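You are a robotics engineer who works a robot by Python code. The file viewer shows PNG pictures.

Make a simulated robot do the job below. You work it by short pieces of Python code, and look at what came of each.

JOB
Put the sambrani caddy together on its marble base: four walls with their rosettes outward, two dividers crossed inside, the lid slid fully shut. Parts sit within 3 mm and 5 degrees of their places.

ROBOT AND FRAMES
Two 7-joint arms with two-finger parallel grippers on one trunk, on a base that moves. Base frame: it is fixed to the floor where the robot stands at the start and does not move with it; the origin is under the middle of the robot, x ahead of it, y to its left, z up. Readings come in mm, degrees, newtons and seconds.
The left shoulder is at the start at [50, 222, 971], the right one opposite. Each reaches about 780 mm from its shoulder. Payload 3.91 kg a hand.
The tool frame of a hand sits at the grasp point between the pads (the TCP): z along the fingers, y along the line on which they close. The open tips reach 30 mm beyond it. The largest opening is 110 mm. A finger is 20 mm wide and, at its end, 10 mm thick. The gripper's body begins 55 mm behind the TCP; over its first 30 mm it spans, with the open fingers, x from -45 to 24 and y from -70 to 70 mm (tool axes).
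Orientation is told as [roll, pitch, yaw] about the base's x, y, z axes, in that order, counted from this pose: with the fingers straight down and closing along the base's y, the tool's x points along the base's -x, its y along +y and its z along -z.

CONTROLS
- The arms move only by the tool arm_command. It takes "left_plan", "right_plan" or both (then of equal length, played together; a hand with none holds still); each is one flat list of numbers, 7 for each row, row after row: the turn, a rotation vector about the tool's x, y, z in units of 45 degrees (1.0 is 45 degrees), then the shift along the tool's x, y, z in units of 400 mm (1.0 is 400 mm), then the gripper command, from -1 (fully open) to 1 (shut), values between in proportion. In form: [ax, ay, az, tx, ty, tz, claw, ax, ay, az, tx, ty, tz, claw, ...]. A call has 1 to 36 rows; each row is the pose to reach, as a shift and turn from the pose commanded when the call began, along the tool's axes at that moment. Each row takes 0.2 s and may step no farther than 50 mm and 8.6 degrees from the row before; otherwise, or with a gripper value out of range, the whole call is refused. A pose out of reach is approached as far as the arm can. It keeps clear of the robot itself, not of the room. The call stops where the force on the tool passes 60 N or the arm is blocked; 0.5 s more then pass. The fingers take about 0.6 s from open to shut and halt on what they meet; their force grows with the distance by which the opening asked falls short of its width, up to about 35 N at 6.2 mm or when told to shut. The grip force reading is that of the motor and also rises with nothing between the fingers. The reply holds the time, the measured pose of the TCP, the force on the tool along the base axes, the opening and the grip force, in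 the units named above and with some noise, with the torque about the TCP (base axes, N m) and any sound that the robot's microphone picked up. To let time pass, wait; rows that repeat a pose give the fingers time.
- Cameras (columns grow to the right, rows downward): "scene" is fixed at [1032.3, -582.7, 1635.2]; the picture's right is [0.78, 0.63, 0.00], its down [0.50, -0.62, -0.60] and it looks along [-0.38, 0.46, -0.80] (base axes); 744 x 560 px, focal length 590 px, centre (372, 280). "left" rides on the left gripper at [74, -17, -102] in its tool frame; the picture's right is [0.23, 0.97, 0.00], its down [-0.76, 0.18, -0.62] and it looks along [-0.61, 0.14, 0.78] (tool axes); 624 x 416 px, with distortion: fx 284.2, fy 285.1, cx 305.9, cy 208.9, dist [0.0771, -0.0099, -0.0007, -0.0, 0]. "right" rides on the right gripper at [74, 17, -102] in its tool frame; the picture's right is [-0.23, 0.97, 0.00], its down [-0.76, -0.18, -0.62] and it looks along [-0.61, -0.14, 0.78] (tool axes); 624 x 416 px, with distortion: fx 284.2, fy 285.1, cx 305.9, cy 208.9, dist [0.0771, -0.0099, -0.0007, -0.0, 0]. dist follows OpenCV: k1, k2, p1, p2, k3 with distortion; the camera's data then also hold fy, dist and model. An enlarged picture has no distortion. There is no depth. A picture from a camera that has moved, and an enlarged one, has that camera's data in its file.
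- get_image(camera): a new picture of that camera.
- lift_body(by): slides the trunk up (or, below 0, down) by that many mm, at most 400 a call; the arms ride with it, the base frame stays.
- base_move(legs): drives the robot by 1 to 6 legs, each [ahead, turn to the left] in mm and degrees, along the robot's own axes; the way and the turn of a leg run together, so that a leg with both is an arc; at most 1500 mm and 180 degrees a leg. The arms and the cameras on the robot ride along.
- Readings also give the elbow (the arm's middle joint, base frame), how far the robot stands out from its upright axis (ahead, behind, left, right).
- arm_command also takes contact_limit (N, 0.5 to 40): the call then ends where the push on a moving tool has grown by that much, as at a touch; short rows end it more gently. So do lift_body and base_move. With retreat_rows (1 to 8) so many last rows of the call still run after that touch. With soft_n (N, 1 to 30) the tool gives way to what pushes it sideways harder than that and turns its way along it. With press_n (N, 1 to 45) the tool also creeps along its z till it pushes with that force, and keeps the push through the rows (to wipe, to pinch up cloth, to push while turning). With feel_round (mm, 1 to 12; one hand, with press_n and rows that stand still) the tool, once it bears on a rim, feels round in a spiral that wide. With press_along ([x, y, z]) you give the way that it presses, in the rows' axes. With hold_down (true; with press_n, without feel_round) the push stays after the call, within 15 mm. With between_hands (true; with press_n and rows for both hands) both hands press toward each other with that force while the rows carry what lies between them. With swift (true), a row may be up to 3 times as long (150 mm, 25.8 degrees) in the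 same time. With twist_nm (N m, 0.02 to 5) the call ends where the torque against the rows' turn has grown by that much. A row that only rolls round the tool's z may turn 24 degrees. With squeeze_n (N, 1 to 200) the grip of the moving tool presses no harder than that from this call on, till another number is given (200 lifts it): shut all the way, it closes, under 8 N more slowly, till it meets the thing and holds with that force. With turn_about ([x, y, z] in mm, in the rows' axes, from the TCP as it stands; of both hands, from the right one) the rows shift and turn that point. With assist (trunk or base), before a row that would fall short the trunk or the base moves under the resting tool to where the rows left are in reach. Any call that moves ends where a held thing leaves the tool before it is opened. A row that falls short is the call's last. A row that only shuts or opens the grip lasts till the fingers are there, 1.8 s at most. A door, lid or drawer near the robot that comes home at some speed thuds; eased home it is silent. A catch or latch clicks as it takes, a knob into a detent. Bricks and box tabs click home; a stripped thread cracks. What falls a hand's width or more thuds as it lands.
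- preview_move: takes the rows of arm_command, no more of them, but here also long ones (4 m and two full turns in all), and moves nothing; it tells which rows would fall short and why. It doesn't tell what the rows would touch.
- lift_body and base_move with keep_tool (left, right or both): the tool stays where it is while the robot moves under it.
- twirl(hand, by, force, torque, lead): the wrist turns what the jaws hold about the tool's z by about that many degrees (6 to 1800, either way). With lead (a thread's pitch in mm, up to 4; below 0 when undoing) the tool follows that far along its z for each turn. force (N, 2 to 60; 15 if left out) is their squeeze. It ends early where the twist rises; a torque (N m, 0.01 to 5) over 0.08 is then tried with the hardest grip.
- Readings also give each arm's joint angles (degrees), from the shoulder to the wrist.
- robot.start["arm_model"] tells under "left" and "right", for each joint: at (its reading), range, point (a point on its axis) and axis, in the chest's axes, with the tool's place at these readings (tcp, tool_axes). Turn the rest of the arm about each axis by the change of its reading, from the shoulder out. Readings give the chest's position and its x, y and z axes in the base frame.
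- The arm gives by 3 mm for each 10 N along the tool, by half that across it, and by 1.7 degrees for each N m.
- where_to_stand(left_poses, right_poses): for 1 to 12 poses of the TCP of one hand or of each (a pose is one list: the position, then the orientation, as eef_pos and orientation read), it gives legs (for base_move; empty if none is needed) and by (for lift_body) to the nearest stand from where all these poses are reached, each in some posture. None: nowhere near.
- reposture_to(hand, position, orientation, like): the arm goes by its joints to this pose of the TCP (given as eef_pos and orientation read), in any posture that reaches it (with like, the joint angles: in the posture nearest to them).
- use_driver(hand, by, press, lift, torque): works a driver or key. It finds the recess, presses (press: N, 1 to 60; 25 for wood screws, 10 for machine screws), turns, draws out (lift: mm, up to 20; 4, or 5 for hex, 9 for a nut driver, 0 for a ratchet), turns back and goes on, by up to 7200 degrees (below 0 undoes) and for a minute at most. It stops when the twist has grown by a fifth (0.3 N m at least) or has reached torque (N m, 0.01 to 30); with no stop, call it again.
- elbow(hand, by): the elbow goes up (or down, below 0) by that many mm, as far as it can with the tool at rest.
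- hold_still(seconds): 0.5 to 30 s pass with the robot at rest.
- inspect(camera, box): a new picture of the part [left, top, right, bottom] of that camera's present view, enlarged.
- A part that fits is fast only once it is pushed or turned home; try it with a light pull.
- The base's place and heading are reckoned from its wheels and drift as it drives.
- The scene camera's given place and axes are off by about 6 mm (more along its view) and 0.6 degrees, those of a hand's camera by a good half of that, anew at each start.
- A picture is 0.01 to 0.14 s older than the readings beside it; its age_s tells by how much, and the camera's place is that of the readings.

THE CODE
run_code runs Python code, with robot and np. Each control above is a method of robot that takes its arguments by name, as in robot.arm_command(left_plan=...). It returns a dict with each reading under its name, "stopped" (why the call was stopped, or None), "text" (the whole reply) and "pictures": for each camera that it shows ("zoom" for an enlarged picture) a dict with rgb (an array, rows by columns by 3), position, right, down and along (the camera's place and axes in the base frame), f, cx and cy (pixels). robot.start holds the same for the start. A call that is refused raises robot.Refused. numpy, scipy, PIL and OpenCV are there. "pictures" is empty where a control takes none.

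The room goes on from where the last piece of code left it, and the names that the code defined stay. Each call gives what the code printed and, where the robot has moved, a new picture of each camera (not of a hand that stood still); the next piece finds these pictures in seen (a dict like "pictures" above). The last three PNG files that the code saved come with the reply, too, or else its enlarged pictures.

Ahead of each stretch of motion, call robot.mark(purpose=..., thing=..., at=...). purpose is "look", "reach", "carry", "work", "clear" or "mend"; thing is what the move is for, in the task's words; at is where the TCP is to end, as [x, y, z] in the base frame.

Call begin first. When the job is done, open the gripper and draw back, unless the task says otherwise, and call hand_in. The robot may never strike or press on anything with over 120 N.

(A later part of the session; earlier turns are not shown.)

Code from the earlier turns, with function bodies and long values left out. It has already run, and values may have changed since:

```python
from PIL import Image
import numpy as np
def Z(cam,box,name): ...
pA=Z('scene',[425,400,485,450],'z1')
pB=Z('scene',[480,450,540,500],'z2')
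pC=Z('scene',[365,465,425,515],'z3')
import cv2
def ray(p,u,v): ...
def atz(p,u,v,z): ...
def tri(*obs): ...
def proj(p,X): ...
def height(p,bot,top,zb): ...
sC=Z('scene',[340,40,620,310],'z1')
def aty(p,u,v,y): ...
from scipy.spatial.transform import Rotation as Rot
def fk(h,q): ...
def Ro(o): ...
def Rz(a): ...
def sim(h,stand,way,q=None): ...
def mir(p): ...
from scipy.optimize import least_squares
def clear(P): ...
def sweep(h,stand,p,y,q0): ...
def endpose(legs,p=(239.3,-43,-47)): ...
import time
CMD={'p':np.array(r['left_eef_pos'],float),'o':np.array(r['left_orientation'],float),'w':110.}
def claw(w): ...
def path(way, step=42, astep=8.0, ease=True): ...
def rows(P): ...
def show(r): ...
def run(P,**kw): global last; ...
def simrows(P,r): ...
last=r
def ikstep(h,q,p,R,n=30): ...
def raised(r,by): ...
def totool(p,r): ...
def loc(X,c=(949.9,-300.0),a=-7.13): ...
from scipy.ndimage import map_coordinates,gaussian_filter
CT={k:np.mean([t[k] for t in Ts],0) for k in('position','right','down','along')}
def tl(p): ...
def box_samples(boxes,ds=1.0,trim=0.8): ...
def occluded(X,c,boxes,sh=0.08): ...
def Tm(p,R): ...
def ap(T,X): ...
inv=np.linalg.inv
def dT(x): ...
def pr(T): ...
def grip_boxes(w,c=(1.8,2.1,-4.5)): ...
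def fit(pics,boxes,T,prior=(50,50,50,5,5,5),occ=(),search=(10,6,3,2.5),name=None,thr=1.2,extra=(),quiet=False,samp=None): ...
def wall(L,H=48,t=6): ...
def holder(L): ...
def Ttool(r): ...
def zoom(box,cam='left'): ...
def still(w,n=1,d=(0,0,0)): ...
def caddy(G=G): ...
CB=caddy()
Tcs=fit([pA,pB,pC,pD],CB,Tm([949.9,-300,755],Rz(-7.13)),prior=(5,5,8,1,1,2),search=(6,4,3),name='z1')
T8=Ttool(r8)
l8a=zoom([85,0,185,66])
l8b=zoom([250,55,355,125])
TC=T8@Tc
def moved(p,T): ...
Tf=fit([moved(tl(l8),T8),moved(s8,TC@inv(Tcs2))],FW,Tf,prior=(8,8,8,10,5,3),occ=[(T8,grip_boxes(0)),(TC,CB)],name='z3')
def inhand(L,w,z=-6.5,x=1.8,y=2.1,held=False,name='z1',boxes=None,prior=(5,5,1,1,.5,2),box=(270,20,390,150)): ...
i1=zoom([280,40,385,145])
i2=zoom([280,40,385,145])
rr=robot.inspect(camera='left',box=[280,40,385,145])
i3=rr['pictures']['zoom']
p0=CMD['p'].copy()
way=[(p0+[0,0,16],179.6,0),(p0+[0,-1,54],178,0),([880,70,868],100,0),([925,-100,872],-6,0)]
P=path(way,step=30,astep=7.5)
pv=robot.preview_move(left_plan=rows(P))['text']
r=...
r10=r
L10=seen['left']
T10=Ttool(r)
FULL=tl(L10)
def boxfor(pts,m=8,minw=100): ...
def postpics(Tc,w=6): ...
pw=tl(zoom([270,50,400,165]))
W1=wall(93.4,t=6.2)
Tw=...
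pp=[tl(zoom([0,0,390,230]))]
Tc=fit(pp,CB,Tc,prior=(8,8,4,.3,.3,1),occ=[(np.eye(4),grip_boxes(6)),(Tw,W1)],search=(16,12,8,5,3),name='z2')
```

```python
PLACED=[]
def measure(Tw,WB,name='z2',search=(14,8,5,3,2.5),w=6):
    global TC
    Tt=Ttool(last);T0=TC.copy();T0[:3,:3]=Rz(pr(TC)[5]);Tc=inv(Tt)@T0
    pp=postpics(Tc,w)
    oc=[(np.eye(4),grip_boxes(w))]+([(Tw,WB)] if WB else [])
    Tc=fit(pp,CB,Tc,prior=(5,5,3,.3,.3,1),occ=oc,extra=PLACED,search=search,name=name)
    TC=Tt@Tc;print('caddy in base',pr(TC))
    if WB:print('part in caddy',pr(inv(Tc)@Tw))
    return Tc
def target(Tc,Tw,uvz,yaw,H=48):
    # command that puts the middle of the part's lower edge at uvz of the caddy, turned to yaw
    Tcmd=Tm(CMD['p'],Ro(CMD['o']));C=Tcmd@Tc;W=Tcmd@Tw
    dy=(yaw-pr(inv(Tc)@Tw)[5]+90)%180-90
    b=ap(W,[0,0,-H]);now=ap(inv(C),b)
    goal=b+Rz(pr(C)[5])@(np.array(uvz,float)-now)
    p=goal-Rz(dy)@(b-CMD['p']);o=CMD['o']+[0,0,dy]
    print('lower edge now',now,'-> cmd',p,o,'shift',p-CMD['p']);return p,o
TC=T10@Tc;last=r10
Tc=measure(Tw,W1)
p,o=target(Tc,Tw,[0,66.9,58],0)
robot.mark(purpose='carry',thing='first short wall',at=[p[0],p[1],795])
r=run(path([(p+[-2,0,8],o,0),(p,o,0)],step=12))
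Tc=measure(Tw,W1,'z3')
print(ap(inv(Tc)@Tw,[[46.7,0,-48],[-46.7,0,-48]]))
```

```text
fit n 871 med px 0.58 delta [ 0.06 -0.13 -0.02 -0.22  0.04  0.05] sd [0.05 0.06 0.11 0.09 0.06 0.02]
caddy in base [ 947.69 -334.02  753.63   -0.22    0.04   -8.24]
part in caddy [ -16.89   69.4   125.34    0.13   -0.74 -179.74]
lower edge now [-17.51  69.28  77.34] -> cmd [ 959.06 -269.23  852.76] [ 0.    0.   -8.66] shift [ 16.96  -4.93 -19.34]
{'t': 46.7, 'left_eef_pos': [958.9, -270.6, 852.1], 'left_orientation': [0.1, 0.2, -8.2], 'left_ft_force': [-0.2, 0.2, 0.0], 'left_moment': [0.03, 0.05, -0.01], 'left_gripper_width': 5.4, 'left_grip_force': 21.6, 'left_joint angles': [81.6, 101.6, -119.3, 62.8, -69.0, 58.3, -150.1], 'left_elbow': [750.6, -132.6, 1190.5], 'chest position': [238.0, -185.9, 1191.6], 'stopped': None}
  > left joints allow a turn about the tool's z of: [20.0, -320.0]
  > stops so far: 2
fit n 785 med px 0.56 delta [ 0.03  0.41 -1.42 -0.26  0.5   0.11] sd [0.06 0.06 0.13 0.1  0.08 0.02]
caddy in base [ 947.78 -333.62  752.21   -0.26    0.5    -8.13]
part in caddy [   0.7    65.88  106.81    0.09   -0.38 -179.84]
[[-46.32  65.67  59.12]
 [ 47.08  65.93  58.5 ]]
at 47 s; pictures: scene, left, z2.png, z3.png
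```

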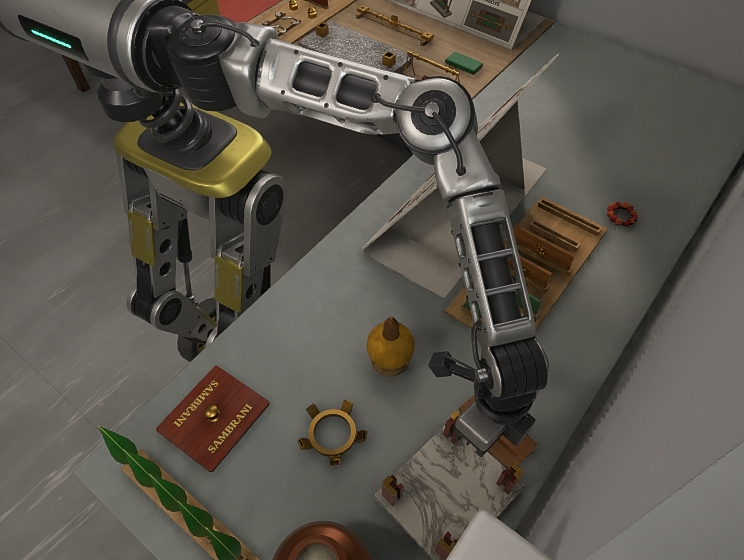

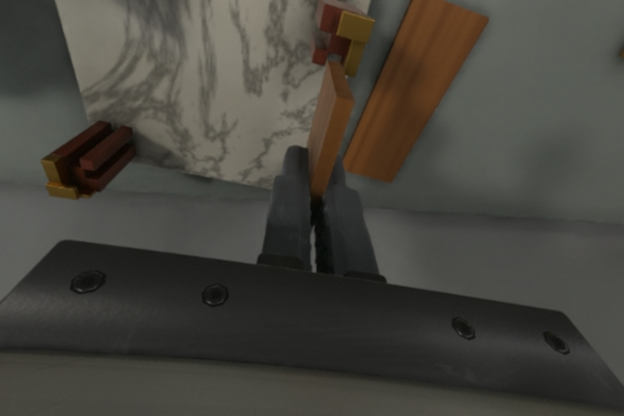

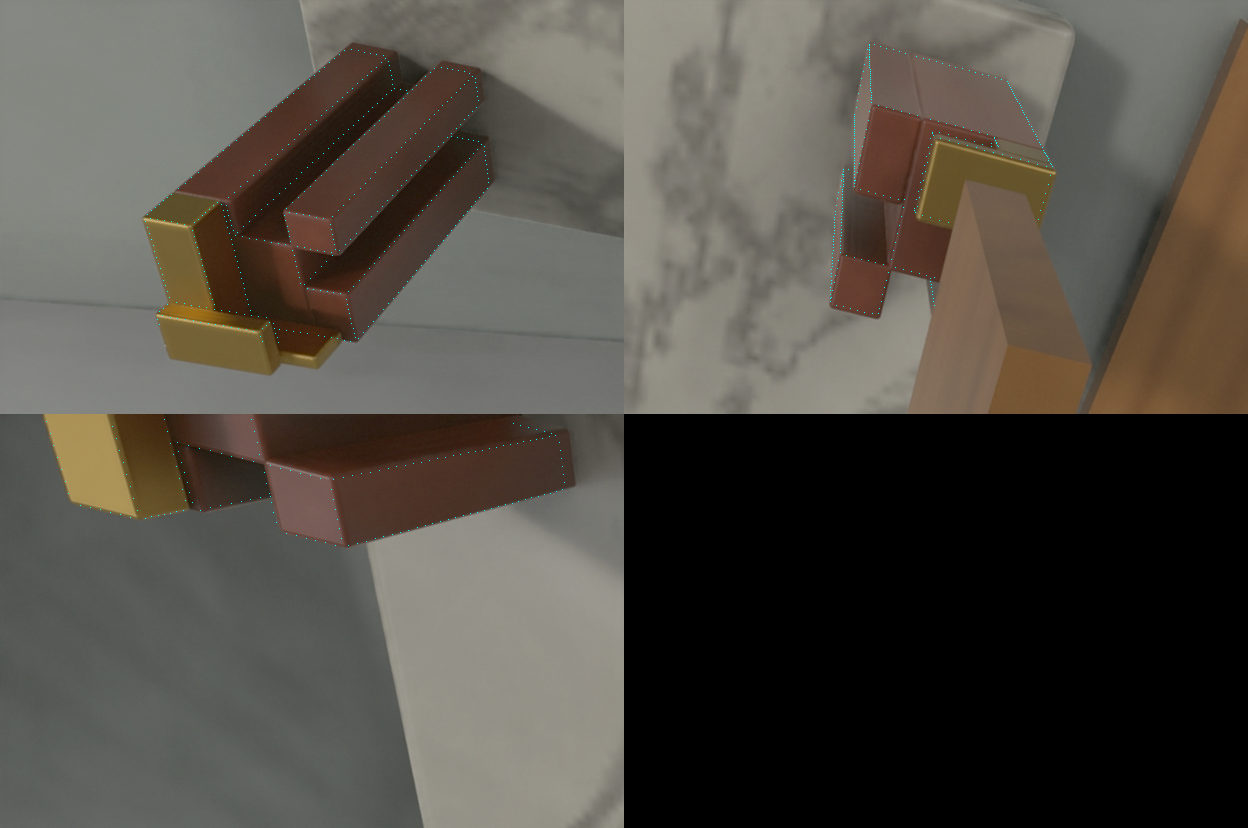

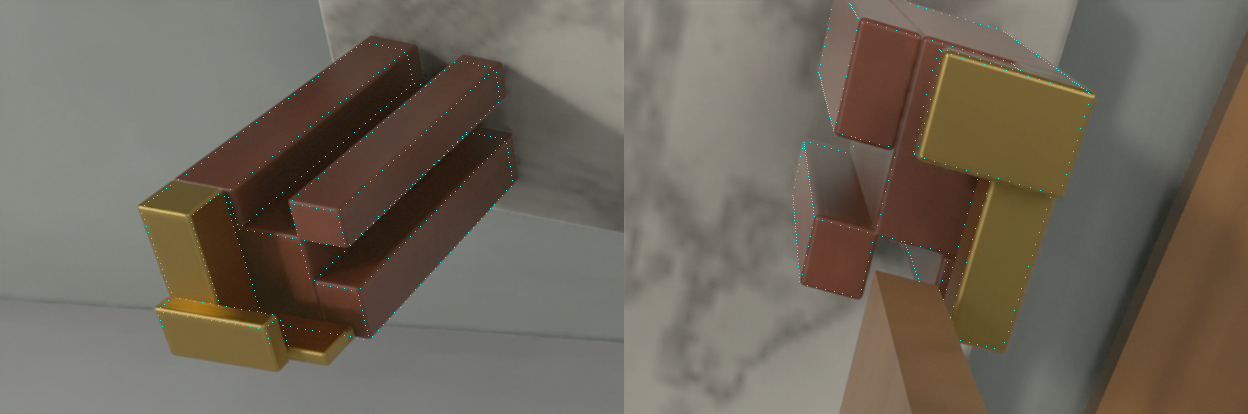

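```python
def caddy2(G):
    g=type('g',(),G);B=[]
    def add(u0,u1,v0,v1,z0,z1,su,sv):
        u=sorted([u0*su,u1*su]);v=sorted([v0*sv,v1*sv]);B.append(([u[0],v[0],z0],[u[1],v[1],z1]))
    for su in(1,-1):
        for sv in(1,-1):
            h=g.H-4
            add(g.a0,g.a1,g.b0,g.b1,h,g.H,su,sv);add(g.a0,g.a1+g.e,g.b0,g.b1+g.e,0,h,su,sv)
            add(g.k0,g.a3,g.k1,g.b3,0,g.H,su,sv)
            add(g.a2,g.a3,g.b0,g.k1,h,g.H,su,sv);add(g.a2-g.e2,g.a3,g.b0,g.k1,0,h,su,sv)
            add(g.a0,g.k0,g.b2,g.b3,h,g.H,su,sv);add(g.a0,g.k0,g.b2-g.e3,g.b3,0,h,su,sv)
            add(g.a0,g.a3,g.r0,g.b3,g.H,g.H+g.hr,su,sv);add(g.c0,g.a3,g.c1,g.b3,g.H+g.hr,g.H+g.hr+g.hc,su,sv)
            if su>0:add(g.s0,g.a3,g.s1,g.r0,g.H,g.H+g.hs,su,sv)
    return B
G2=dict(a0=41.4,a1=47.4,a2=55.0,a3=64.0,b0=56.8,b1=63.0,b2=70.9,b3=77.4,k0=47.4,k1=63.0,H=49.5,hr=7,hc=3.2,c0=56,c1=63.7,r0=71.4,e=.2,e2=.4,e3=.6,s0=62,s1=59,hs=6.5)
pp11=postpics(Tc);oc=[(np.eye(4),grip_boxes(6)),(Tw,W1)]
VIEWS=[([pA,pB,pC],Tcs@dT(np.array([0,0,-1,0,0,0.])),[]),([tl(l8a),tl(l8b)],inv(T8)@Tm([949.24,-336.01,752.9],Rot.from_euler('xyz',[-.63,-.24,-8.39],degrees=True).as_matrix()),[]),(pp11,Tc@dT(np.array([0,0,-1.5,0,0,0.])),oc)]
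def detect(p,T,X,D,boxes,occ,s,thr=1.2):
    im=gaussian_filter(np.sqrt(p['rgb'].astype(float))*16,(0.8,0.8,0))
    W=ap(T,X);ok=~occluded(X,ap(inv(T),p['position']),boxes)
    for To,Bo in occ: ok&=~occluded(ap(inv(To),W),ap(inv(To),p['position']),Bo)
    ok&=((W-p['position'])@p['along'])>20
    u=proj(p,W);t=proj(p,ap(T,X+D*.3))-u;tn=np.linalg.norm(t,axis=1);ok&=tn>0.08*.3*p['f']/np.linalg.norm(W-p['position'],axis=1)
    H,Wd=im.shape[:2];ok&=(u[:,0]>3)&(u[:,0]<Wd-4)&(u[:,1]>3)&(u[:,1]<H-4);i=np.where(ok)[0]
    n=np.stack([-t[i,1],t[i,0]],1)/tn[i,None];k=np.arange(-s-.5,s+.51,.25);Q=u[i,None]+k[None,:,None]*n[:,None]-0.5
    v=np.stack([map_coordinates(im[...,c],[Q[...,1],Q[...,0]],order=1,mode='nearest') for c in range(3)],-1)
    g=np.linalg.norm(v[:,4:]-v[:,:-4],axis=2);kk=k[2:-2];j=(g*np.exp(-.5*(kk/(s*.9))**2)).argmax(1)
    good=(g[np.arange(len(i)),j]>thr)&(j>0)&(j<len(kk)-1)
    return i[good],n[good],(u[i]+kk[j,None]*n)[good]
def refine(G2,VIEWS):
    keys=[k for k in G2 if k!='a3'];g0=np.array([G2[k] for k in keys]);x=np.zeros(len(keys)+6*len(VIEWS))
    mk=lambda x:{**G2,**dict(zip(keys,g0+x[:len(keys)]))}
    for s in(8,5,3):
        B=np.array(caddy2(mk(x)));X,D=box_samples([tuple(b) for b in B])
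        F=(X[:,None]-B[None,:,0])/(B[None,:,1]-B[None,:,0]);on=((abs(F)<1e-6)|(abs(F-1)<1e-6)).sum(2)*np.all((F>-1e-6)&(F<1+1e-6),2)
        bi=on.argmax(1);F=F[np.arange(len(X)),bi]
        Tv=lambda x,k:VIEWS[k][1]@dT(x[len(keys)+6*k:][:6])
        obs=[(k,p,detect(p,Tv(x,k),X,D,B,v[2],s)) for k,v in enumerate(VIEWS) for p in v[0]]
        def res(x):
            B=np.array(caddy2(mk(x)));X=B[bi,0]+F*(B[bi,1]-B[bi,0])
            e=np.concatenate([((proj(p,ap(Tv(x,k),X[o[0]]))-o[2])*o[1]).sum(1) for k,p,o in obs]);c=s/3
            return np.r_[np.sign(e)*c*np.sqrt(np.log1p((e/c)**2)),x[:len(keys)]*2,x[len(keys):]*.5]
        sol=least_squares(res,x,max_nfev=25);x=sol.x
    print({k:round(v,2) for k,v in mk(x).items()},np.median(abs(sol.fun)))
    return mk(x),[Tv(x,k) for k in range(len(VIEWS))]
G3,TV=refine(G2,VIEWS)
print(pr(TV[0]),pr(T8@TV[1]),pr(Ttool(last)@TV[2]))
```

```text
{'a0': np.float64(41.21), 'a1': np.float64(47.56), 'a2': np.float64(54.59), 'a3': 64.0, 'b0': np.float64(56.23), 'b1': np.float64(62.63), 'b2': np.float64(69.92), 'b3': np.float64(77.02), 'k0': np.float64(47.04), 'k1': np.float64(62.16), 'H': np.float64(49.98), 'hr': np.float64(7.12), 'hc': np.float64(2.93), 'c0': np.float64(55.73), 'c1': np.float64(63.28), 'r0': np.float64(70.8), 'e': np.float64(0.09), 'e2': np.float64(-0.01), 'e3': np.float64(0.3), 's0': np.float64(61.71), 's1': np.float64(58.58), 'hs': np.float64(6.98)} 0.4276256214112839
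[ 950.34 -300.35  756.22    0.77   -0.08   -7.21] [ 949.15 -335.39  752.65   -0.31   -0.33   -8.44] [ 947.49 -333.28  750.91   -0.35    0.39   -8.41]
at 47 s; pictures: 116_zoom.png, 117_zoom.png
```

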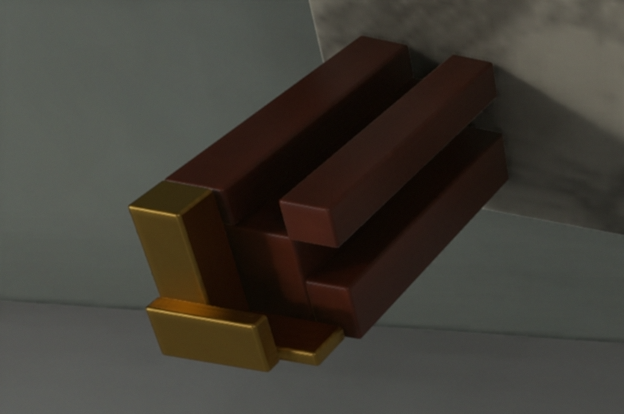

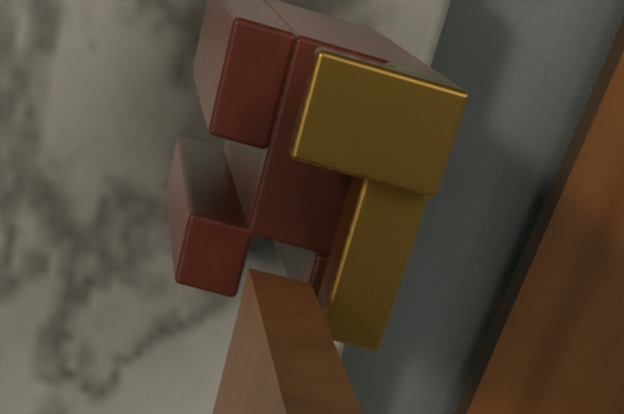

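```python
G3={k:float(v) for k,v in G3.items()}
CB=[(np.array(l),np.array(h)) for l,h in caddy2({**G3,'e':0.001,'e2':0.001,'e3':0.001,'b2':69.7,'b1':62.65,'a1':47.6})]
TC=Ttool(last)@TV[2]
pw=tl(zoom([270,50,400,165]))
for H,t in((48,6),(49,6),(50,6),(49.5,6.2)):
    T=fit([pw],wall(93.3,H,t),Tm([.34,2.42,-7.5],np.diag([1.,-1,-1])),prior=(5,5,4,1,2,.5),occ=[(np.eye(4),grip_boxes(6))],search=(8,4,3,2.5));print(H,t,pr(T),ap(T,[46.65,0,-H]))
HW=49.5;W1=wall(93.3,HW,6.1)
Tw=fit([pw],W1,Tm([.34,2.42,-7.],np.diag([1.,-1,-1])),prior=(5,5,1,1,1,.4),occ=[(np.eye(4),grip_boxes(6))],search=(8,4,3,2.5));print(pr(Tw))
Tc=measure(Tw,W1,'z1',search=(6,4,3,2.5))
def ends(Tc,Tw,L): print('ends',*ap(inv(Tc)@Tw,[[L/2,0,-HW],[-L/2,0,-HW]]))
ends(Tc,Tw,93.3)
p,o=target(Tc,Tw,[0,66.17,52.5],0,HW)
if abs(o[2]-CMD['o'][2])<.6 and np.linalg.norm((p-CMD['p'])[:2])<2:
    r=run(path([(p,o,0)],step=5))
    Tc=measure(Tw,W1,'z2',search=(10,6,3,2.5));ends(Tc,Tw,93.3)
    Z('left',[295,20,385,90],'z3')
```

```text
fit n 101 med px 0.23 delta [ 0.88  0.52  1.69  0.26 -0.46  0.21] sd [0.37 0.35 1.46 0.2  0.25 0.26]
48 6 [   1.22    1.9    -9.19 -179.74    0.46   -0.21] [48.25  1.51 38.44]
fit n 101 med px 0.24 delta [ 0.9   0.55  1.97  0.12 -0.24  0.19] sd [0.37 0.35 1.45 0.19 0.24 0.26]
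49 6 [   1.24    1.87   -9.47 -179.88    0.24   -0.19] [48.1   1.6  39.33]
fit n 100 med px 0.23 delta [ 0.9   0.58  2.12 -0.01 -0.04  0.16] sd [0.38 0.35 1.47 0.19 0.24 0.26]
50 6 [  1.24   1.84  -9.62 179.99   0.04  -0.16] [47.93  1.72 40.35]
fit n 101 med px 0.23 delta [ 0.17  0.03 -0.78  0.21 -0.4   0.2 ] sd [0.38 0.36 1.47 0.2  0.25 0.26]
49.5 6.2 [   0.51    2.39   -6.72 -179.79    0.4    -0.2 ] [47.51  2.05 42.45]
fit n 101 med px 0.24 delta [ 0.33  0.15  0.31  0.19 -0.35  0.19] sd [0.23 0.25 0.86 0.16 0.19 0.25]
[   0.67    2.27   -7.31 -179.81    0.35   -0.19]
fit n 909 med px 0.44 delta [ 0.01  0.03  0.06 -0.29  0.37  0.01] sd [0.05 0.05 0.1  0.07 0.06 0.02]
caddy in base [ 947.51 -333.26  750.97   -0.29    0.37   -8.4 ]
part in caddy [   0.77   65.35  108.79   -0.2    -0.18 -179.61]
ends [-46.04  65.21  59.44] [47.26 65.84 59.14]
lower edge now [ 0.61 65.52 59.29] -> cmd [ 958.54 -268.5   845.97] [ 0.    0.   -9.05] shift [-0.52  0.73 -6.79]
{'t': 47.6, 'left_eef_pos': [958.8, -269.2, 845.3], 'left_orientation': [0.1, 0.2, -8.7], 'left_ft_force': [0.0, 0.1, 0.1], 'left_moment': [0.0, 0.0, 0.04], 'left_gripper_width': 5.4, 'left_grip_force': 21.8, 'left_joint angles': [81.4, 100.7, -121.3, 62.1, -67.1, 56.6, -151.3], 'left_elbow': [754.1, -135.7, 1185.8], 'chest position': [238.0, -185.9, 1191.6], 'stopped': None}
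  > left joints allow a turn about the tool's z of: [20.0, -320.0]
  > stops so far: 2
fit n 829 med px 0.42 delta [ 0.33  0.58 -0.05 -0.29  0.36 -0.04] sd [0.05 0.04 0.11 0.07 0.06 0.02]
caddy in base [ 947.92 -332.74  750.92   -0.29    0.36   -8.44]
part in caddy [  0.16  66.19 102.04  -0.2   -0.19 179.93]
ends [-46.65  66.42  52.69] [46.65 66.3  52.38]
at 48 s; pictures: scene, left, z1.png, z2.png, z3.png
```

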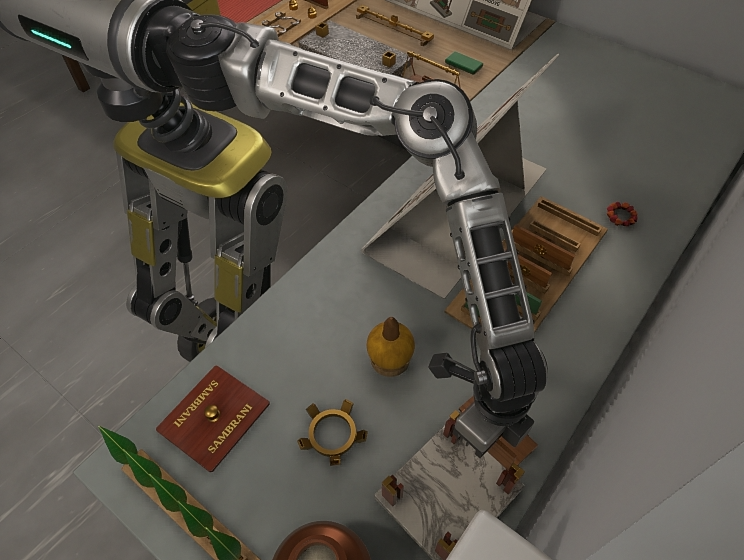

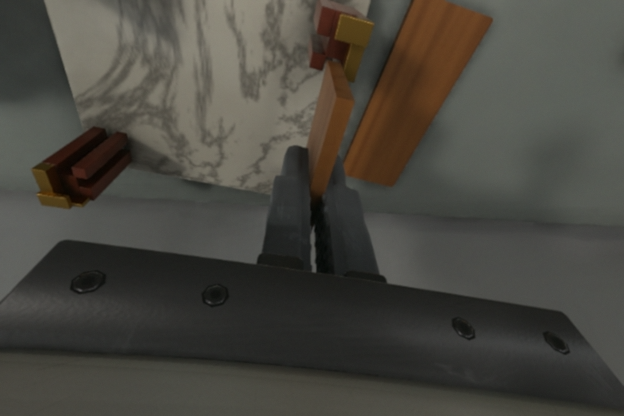

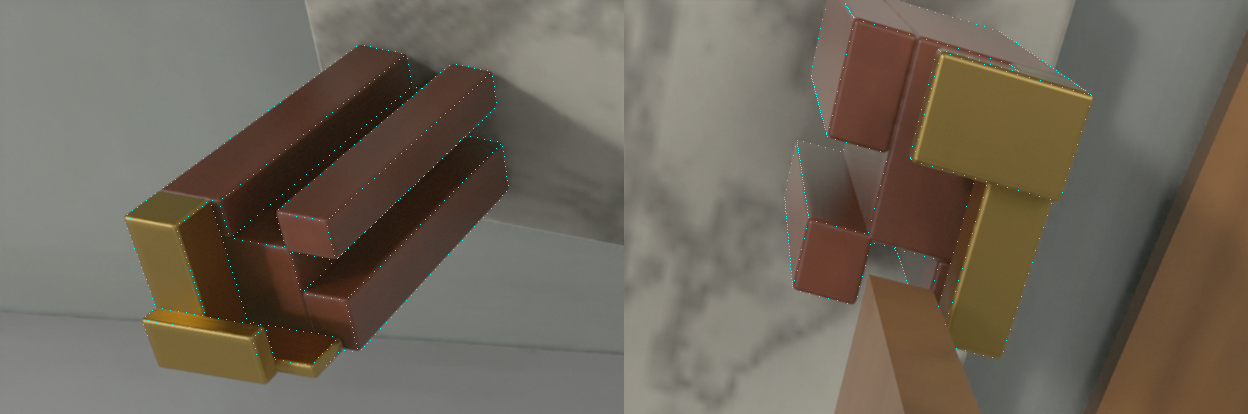

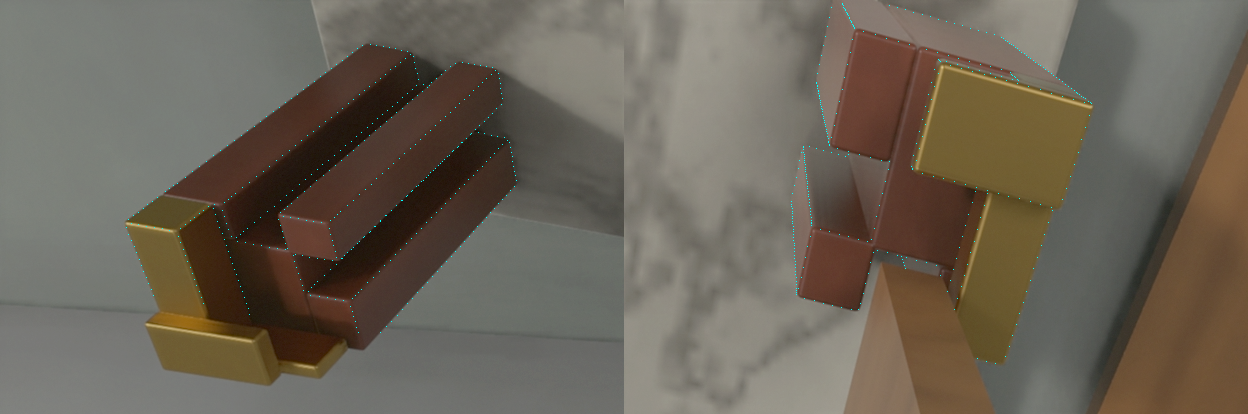

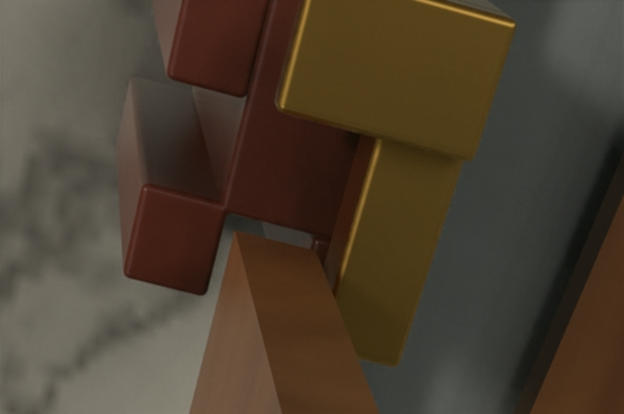

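```python
p0=CMD['p'].copy();o0=CMD['o'].copy()
P=np.array([np.r_[p0+[0,-.1,-d],o0,0] for d in [2,4,7,11,16,21,26,31,36,41,45,48,50,51.5,52.5,53.3]])
r=run(P,contact_limit=5)
def refit(Tw,WB,box=(270,30,410,165),name=None,extra=()):
    T=fit([tl(zoom(box))],WB,Tw,prior=(3,3,.7,1,1,.4),occ=[(np.eye(4),grip_boxes(6)),(inv(Ttool(last))@TC,CB+PLACED)],search=(8,4,3,2.5),name=name,extra=extra);print('in hand',pr(T));return T
Tw2=refit(Tw,W1)
Tc=measure(Tw2,W1,'z2',search=(10,6,3,2.5));ends(Tc,Tw2,93.3)
```

```text
{'t': 51.1, 'left_eef_pos': [957.5, -269.7, 792.2], 'left_orientation': [0.1, 0.0, -8.8], 'left_ft_force': [2.6, -0.4, 2.0], 'left_moment': [-0.04, -0.15, 0.0], 'left_gripper_width': 5.4, 'left_grip_force': 21.4, 'left_joint angles': [76.4, 90.4, -136.8, 54.2, -44.2, 45.1, -161.2], 'left_elbow': [759.8, -184.5, 1173.6], 'chest position': [238.0, -185.8, 1191.7], 'stopped': None}
  > left joints allow a turn about the tool's z of: [10.0, -330.0]
  > stops so far: 2
fit n 21 med px 0.23 delta [-0.   -0.02  0.05  0.06 -0.04  0.01] sd [3.   0.28 0.68 0.32 0.95 0.36]
in hand [   0.67    2.29   -7.36 -179.75    0.4    -0.2 ]
fit n 410 med px 0.35 delta [-1.09 -0.4   0.57 -0.27  0.15 -0.21] sd [0.21 0.17 0.24 0.11 0.1  0.17]
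caddy in base [ 946.78 -332.98  751.49   -0.27    0.15   -8.64]
part in caddy [   0.3    66.22   48.38   -0.12   -0.25 -179.95]
ends [-46.56  66.29  -0.92] [46.73 66.37 -1.32]
at 51 s; pictures: scene, left, z2.png
```

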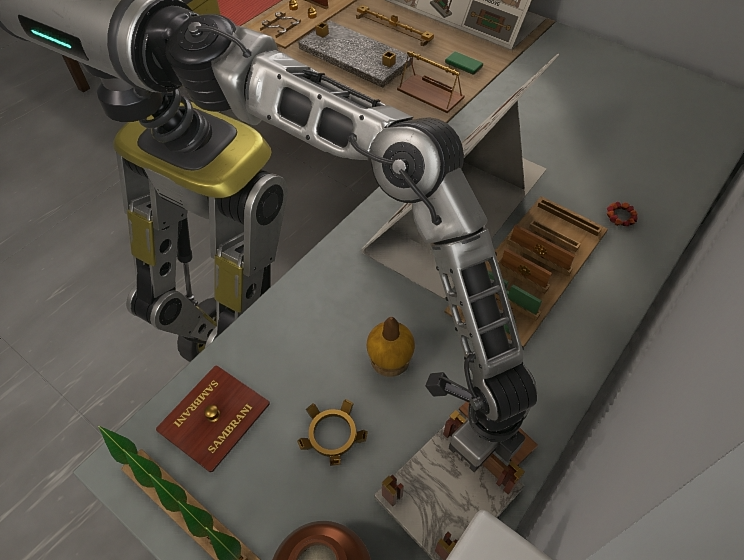

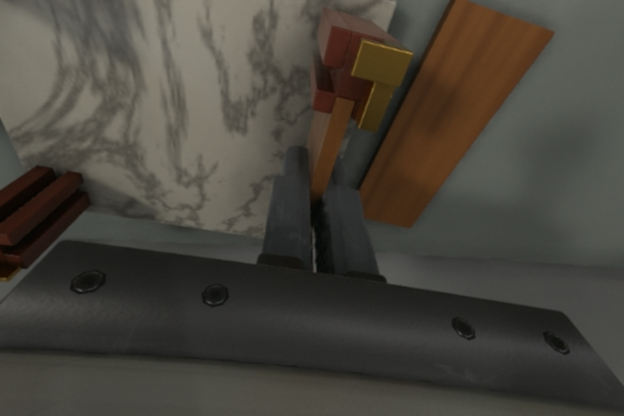

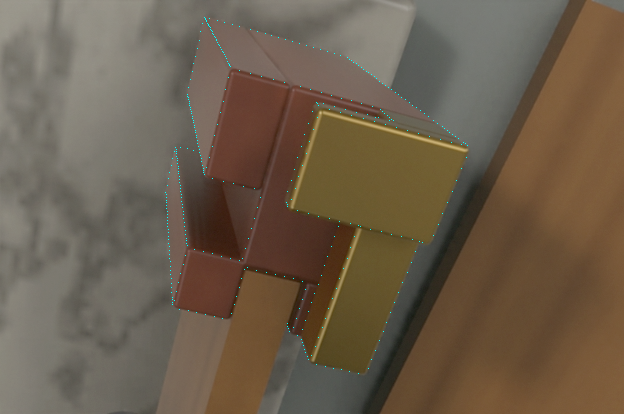

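```python
Tt=Ttool(last)
pf=moved(tl(zoom([330,0,624,235])),Tt)
Tf2=fit([pf],[([-61.7,-25,-6],[61.7,25,0])],Tm([952,-200,741],Rz(-12)),prior=(8,8,8,.5,.5,3),occ=[(Tt,grip_boxes(6)),(TC,CB)],name='z1',search=(14,8,4,2.5));print(pr(Tf2))
p0=CMD['p'].copy();ya=pr(Tf2)[5]
g=Tf2[:3,3]-Ro([0,0,ya])@[1.8,2.1,0];g[2]=Tf2[2,3]-6+25.5
way=[(p0+[0,0,1],CMD['o'],18),(p0+[0,3,46],CMD['o'],30),(g+[0,-8,75],ya,62),(g+[0,0,40],ya,62),(g,ya,62)]
P=path(way,step=25);simrows(P,last);print(robot.preview_move(left_plan=rows(P))['text'])
```

```text
fit n 119 med px 0.39 delta [-0.22  0.19 -1.57 -0.21 -0.08 -0.39] sd [0.14 0.41 0.68 0.46 0.43 0.32]
[ 951.82 -199.77  739.43   -0.21   -0.08  -12.39]
[ 958.54 -268.47  803.85   -9.05] [  79.     93.32 -133.99   56.18  -51.     47.62 -158.71] [ 759.81 -170.11 1178.65] 0.0 [215.16 211.03]
[ 953.19 -211.82  834.48  -12.36] [  82.14  107.25 -125.54   64.52  -65.68   53.25 -160.65] [ 743.12 -103.44 1190.15] 0.0 [198.75 184.96]
[ 953.13 -202.21  758.93  -12.39] [  76.67   94.12 -147.     58.94  -36.34   36.16 -172.  ] [ 758.49 -161.55 1177.84] 0.054 [210.3  189.49]
every row is in reach
at 51 s; pictures: scene, z1.png
```

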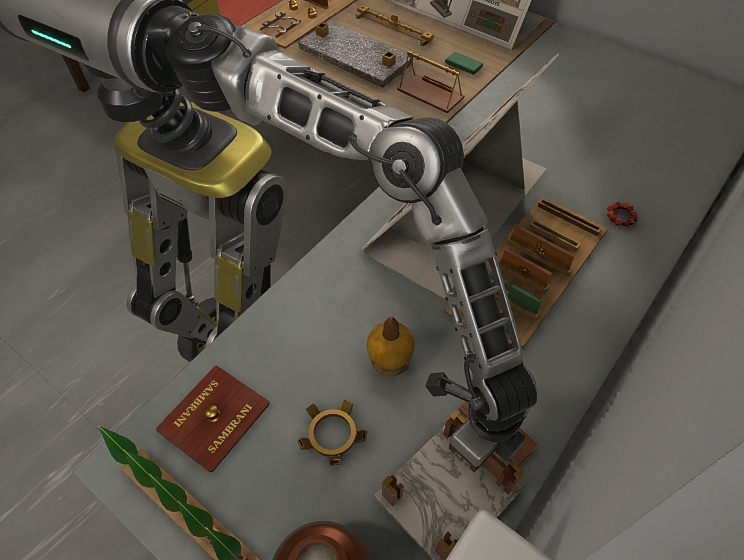

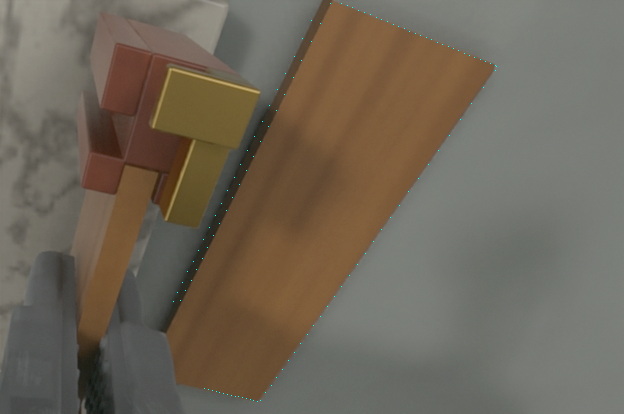

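```python
PLACED.append((np.array([-46.65,63.17,0]),np.array([46.65,69.17,49.8])))
robot.mark(purpose='clear',thing='first short wall',at=list(p0+[0,3,46]))
r=run(np.vstack([still(16,2,(.6,0,.5))]))
robot.mark(purpose='mend',thing='fallen long wall',at=list(g))
way=[(p0+[0,0,30],CMD['o'],22),(p0+[0,6,48],CMD['o'],34),(g+[0,-8,75],ya,62),(g+[0,0,45],ya,64),(g+[0,0,14],ya,64)]
r=run(path(way,step=22))
FW=[([-61.7,-25,-6],[61.7,25,0])]
Tt=Ttool(r);pf=tl(zoom([200,0,460,240]))
Tf3=fit([pf],FW,inv(Tt)@Tf2,prior=(8,8,8,.5,.5,3),occ=[(np.eye(4),grip_boxes(64)),(inv(Tt)@TC,CB)],name='z1',search=(14,8,4,2.5));print(pr(Tf3),pr(Tt@Tf3))
```

```text
{'t': 51.8, 'left_eef_pos': [957.0, -269.9, 791.9], 'left_orientation': [0.1, 0.0, -8.8], 'left_ft_force': [-0.6, 0.4, -0.5], 'left_moment': [-0.02, 0.0, 0.02], 'left_gripper_width': 16.2, 'left_grip_force': 0.1, 'left_joint angles': [76.4, 90.4, -136.7, 54.4, -44.5, 45.0, -161.0], 'left_elbow': [763.3, -184.5, 1175.9], 'chest position': [238.0, -185.9, 1191.6], 'stopped': None}
  > left joints allow a turn about the tool's z of: [10.0, -330.0]
  > stops so far: 2
{'t': 56.0, 'left_eef_pos': [951.4, -203.4, 772.3], 'left_orientation': [0.0, 0.2, -12.0], 'left_ft_force': [-0.6, -0.8, 0.7], 'left_moment': [-0.03, -0.01, 0.01], 'left_gripper_width': 63.3, 'left_grip_force': 0.1, 'left_joint angles': [146.7, 128.9, -133.8, 54.6, -119.6, 76.9, -166.1], 'left_elbow': [694.4, -98.7, 1040.1], 'chest position': [238.0, -185.9, 1191.3], 'stopped': None}
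  > left joints allow a turn about the tool's z of: [10.0, -350.0]
  > stops so far: 2
fit n 124 med px 0.25 delta [ 1.66  0.29  1.7   0.02 -0.07  0.47] sd [0.12 0.17 0.7  0.5  0.45 0.2 ]
[ -1.43   3.92  31.16 179.81   0.35 179.93] [ 953.51 -199.84  741.13   -0.19   -0.15  -11.93]
at 56 s; pictures: scene, left, z1.png
```

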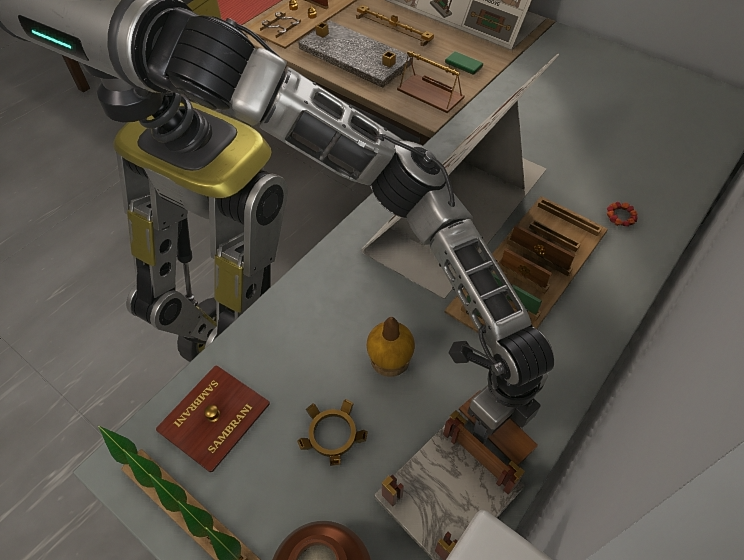

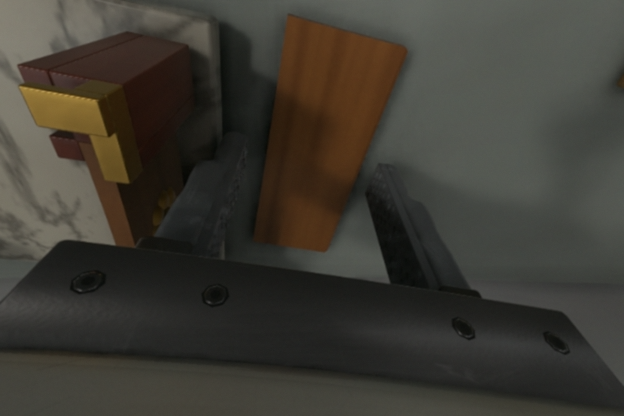

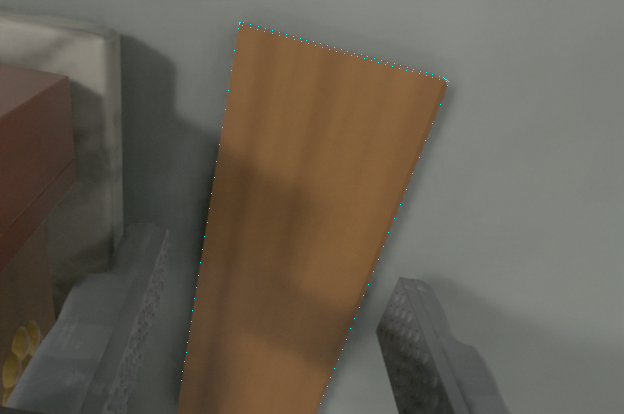

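```python
sC2=Z('scene',[340,40,620,310],'z1')
d=np.abs(sC2['rgb'].astype(float)-sC['rgb']).mean(2);Image.fromarray(np.clip(d*4,0,255).astype(np.uint8)).save('z2.png')
st=(238,-185.9,-83.6,1191.5);print(r['chest axes'])
sweep('left',st,(953,-201,760),-12,r['left_joint angles'])
```

```text
[[0.1151, -0.9933, 0.0], [0.9933, 0.1151, 0.0], [0.0, 0.0, 1.0]]
(953, -201, 760) -12
   [ 138.01  121.47 -147.     51.31 -100.62   65.73 -164.32] [ 712.8   -97.14 1071.71] err 0.0 clr [82.57 80.22]
   [ 137.99  121.46 -147.     51.33 -100.6    65.72 -164.31] [ 712.81  -97.1  1071.77] err 0.0 clr [82.6  80.25]
   [ 137.96  121.46 -147.     51.34 -100.58   65.71 -164.3 ] [ 712.82  -97.06 1071.82] err 0.1 clr [82.63 80.27]
   [ 137.94  121.45 -147.     51.36 -100.56   65.7  -164.29] [ 712.83  -97.02 1071.88] err 0.1 clr [82.66 80.3 ]
   [ 137.9   121.44 -147.     51.38 -100.53   65.69 -164.28] [ 712.84  -96.97 1071.96] err 0.1 clr [82.71 80.33]
at 56 s; pictures: z1.png, z2.png
```

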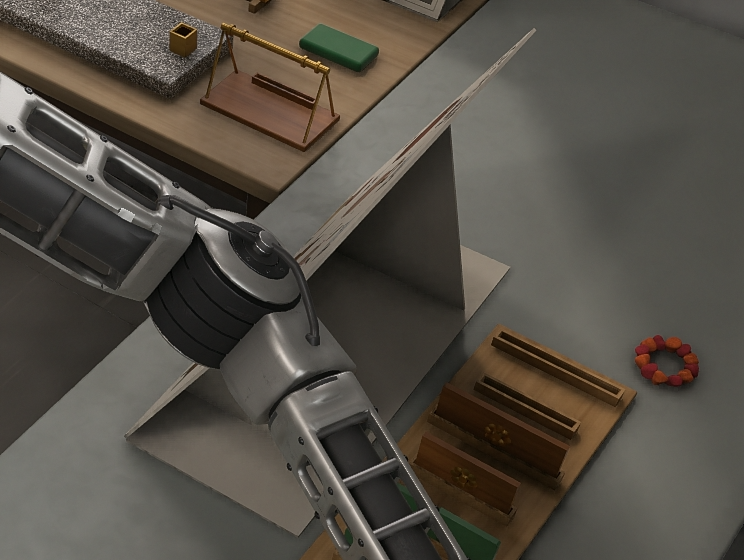

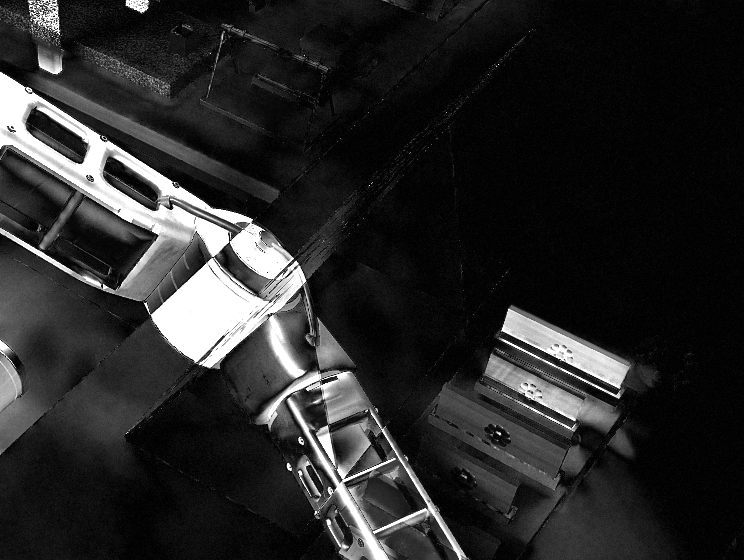

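```python
def shift(a,b,box):
    x0,y0,x1,y1=box;A=a['rgb'][y0:y1,x0:x1].mean(2);B=b['rgb'][y0:y1,x0:x1].mean(2)
    return cv2.phaseCorrelate(A,B,cv2.createHanningWindow(A.shape[::-1],cv2.CV_64F))
print('card',shift(sC,sC2,(440,15,560,125)),shift(sC,sC2,(250,490,330,555)),'ring',shift(sC,sC2,(625,325,715,400)),'swing',shift(sC,sC2,(190,15,350,155)))
r=robot.elbow(hand='left',by=24);show(r);last=r
p0=CMD['p'].copy();o0=CMD['o'].copy()
dd=Ro(o0)@[0,3.92-2.3,0]
P=np.array([np.r_[p0+dd+[0,0,-d],o0,60] for d in [3,6,8,9.5,10.3,11,11.7,12.4,13.1,13.8]])
simrows(P,r)
if r['left_joint angles'][2]>-144:
    r=run(P,contact_limit=2.5)
    Z('left',[200,90,440,250],'z1')
```

```text
card ((-0.19076790380766084, 0.17670698808883856), 1.0016579073869194) ((-0.11300996915542783, 0.002337357330695511), 0.9847198307800414) ring ((0.05442585337031858, 0.595656842676334), 0.983613460143664) swing ((-0.023375660685047706, 0.056036882529326704), 0.9526720791464516)
{'t': 56.8, 'left_eef_pos': [951.1, -203.9, 771.7], 'left_orientation': [0.0, 0.1, -12.0], 'left_ft_force': [-0.1, 0.2, 0.8], 'left_moment': [0.0, -0.03, 0.02], 'left_gripper_width': 63.3, 'left_grip_force': 0.0, 'left_joint angles': [141.1, 125.2, -139.2, 54.5, -110.4, 72.1, -163.8], 'left_elbow': [703.9, -91.2, 1057.0], 'chest position': [238.0, -185.9, 1191.5], 'stopped': None}
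  > stops so far: 2
[ 953.48 -200.63  769.93  -12.39] [ 141.41  125.11 -139.27   53.35 -110.17   71.77 -165.22] [ 703.64  -93.39 1056.59] 0.0 [68.39 66.29]
[ 953.48 -200.63  762.63  -12.39] [ 143.07  125.19 -140.8    51.73 -110.36   70.92 -165.95] [ 703.62  -97.22 1053.34] 0.0 [67.66 65.91]
[ 953.48 -200.63  759.83  -12.39] [ 143.73  125.23 -141.39   51.08 -110.45   70.6  -166.25] [ 703.6   -98.77 1052.07] 0.0 [67.5  65.89]
[ 953.48 -200.63  759.13  -12.39] [ 143.9   125.24 -141.53   50.91 -110.47   70.52 -166.33] [ 703.6   -99.16 1051.75] 0.0 [67.47 65.9 ]
{'t': 59.1, 'left_eef_pos': [951.6, -202.5, 759.6], 'left_orientation': [0.0, 0.1, -12.0], 'left_ft_force': [1.2, 0.9, 0.3], 'left_moment': [-0.01, 0.02, 0.03], 'left_gripper_width': 60.1, 'left_grip_force': 0.1, 'left_joint angles': [143.4, 125.2, -141.6, 51.9, -110.4, 70.6, -165.1], 'left_elbow': [701.9, -97.5, 1051.2], 'chest position': [238.0, -185.9, 1191.5], 'stopped': "stopped in row 9 (left hand): the force on the tool changed by as much as was asked; the commanded pose now lies on the row's line, as far along as the tool got"}
  > left joints allow a turn about the tool's z of: [0.0, -350.0]
  > stops so far: 2
  > stopped in row 9 (left hand): the force on the tool changed by as much as was asked; the commanded pose now lies on the row's line, as far along as the tool got
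at 59 s; pictures: scene, left, z1.png
```

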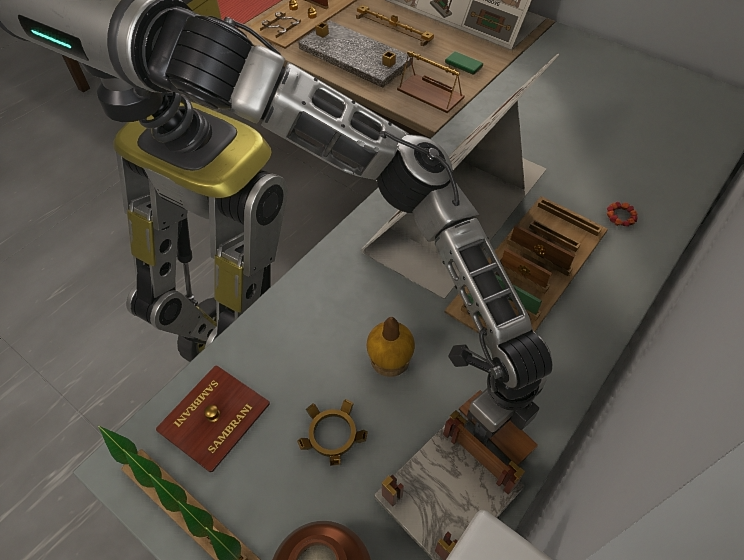

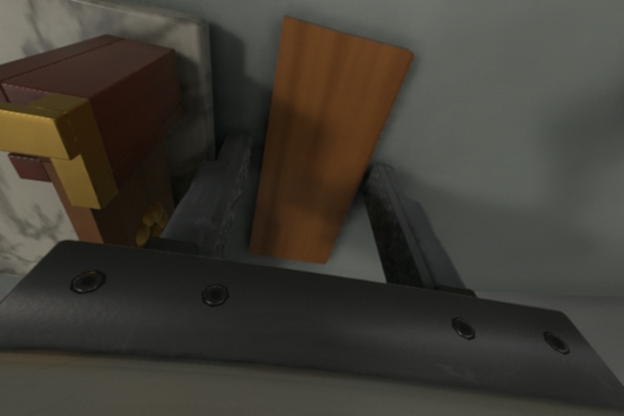

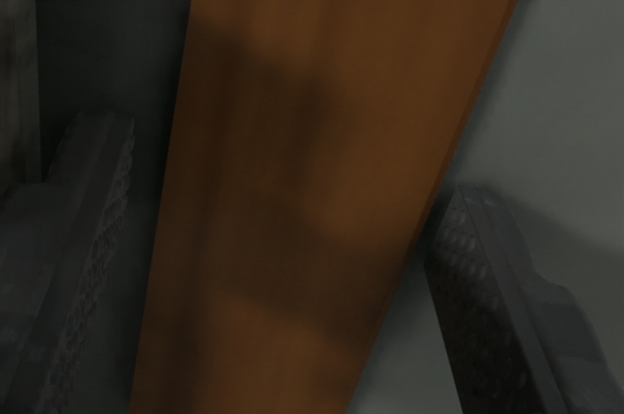

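```python
CMD['p']=np.array([953.48,-200.63,760.0]);CMD['o']=np.array([0,0,-12.39])
r=run(still(0,3),squeeze_n=12)
def flatfit(T,name=None):
    T=fit([tl(zoom([220,0,460,200]))],FW,T,prior=(3,3,2,3,2,1),occ=[(np.eye(4),grip_boxes(50))],name=name,search=(14,8,4,2.5));print(pr(T));return T
Tfh=flatfit(Tm([-1.4,2.3,19.3],np.diag([-1.,1,-1])),'z1')
if 46<r['left_gripper_width']<52:
    r=run(np.vstack([still(0,1,(0,0,d)) for d in (3,8,14,20)]))
    Tfh=flatfit(Tfh,'z2')
    time.sleep(2.5)
    Tfh=flatfit(Tfh,'z3')
```

```text
{'t': 60.6, 'left_eef_pos': [952.0, -202.0, 759.8], 'left_orientation': [0.0, 0.1, -12.0], 'left_ft_force': [-0.2, 0.2, -0.1], 'left_moment': [-0.04, -0.01, 0.01], 'left_gripper_width': 49.3, 'left_grip_force': 10.0, 'left_joint angles': [143.4, 125.2, -141.6, 51.7, -110.3, 70.6, -165.3], 'left_elbow': [701.9, -97.5, 1051.2], 'chest position': [238.0, -185.9, 1191.5], 'stopped': None}
  > left_mean force: [0.04, 0.07, 0.2]
  > right_mean force: [-0.02, -0.04, -0.07]
  > left joints allow a turn about the tool's z of: [0.0, -350.0]
  > stops so far: 2
fit n 101 med px 0.48 delta [-0.6  -0.77 -0.01 -0.01 -1.24 -0.08] sd [0.13 0.24 1.14 2.41 1.02 0.31]
[  -0.8     1.53   19.31  179.99    1.24 -179.92]
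{'t': 61.8, 'left_eef_pos': [952.4, -201.3, 779.6], 'left_orientation': [0.0, 0.1, -12.0], 'left_ft_force': [0.3, 0.1, -1.0], 'left_moment': [0.01, -0.01, 0.02], 'left_gripper_width': 49.3, 'left_grip_force': 9.8, 'left_joint angles': [138.6, 124.7, -137.7, 55.8, -109.2, 72.6, -163.4], 'left_elbow': [699.0, -91.5, 1064.0], 'chest position': [238.0, -185.9, 1191.5], 'stopped': None}
  > left joints allow a turn about the tool's z of: [10.0, -350.0]
  > stops so far: 2
fit n 97 med px 0.52 delta [-0.46  0.12  0.39  0.42 -1.91  0.2 ] sd [0.14 0.24 1.13 2.62 1.3  0.31]
[  -0.33    1.65   18.92 -179.6     3.15  179.89]
fit n 91 med px 0.31 delta [-0.11  0.01  0.48  0.31 -1.43  0.08] sd [0.1  0.24 1.13 2.75 1.03 0.25]
[  -0.2     1.66   18.45 -179.29    4.57  179.82]
at 62 s; pictures: scene, left, z1.png, z2.png, z3.png
```

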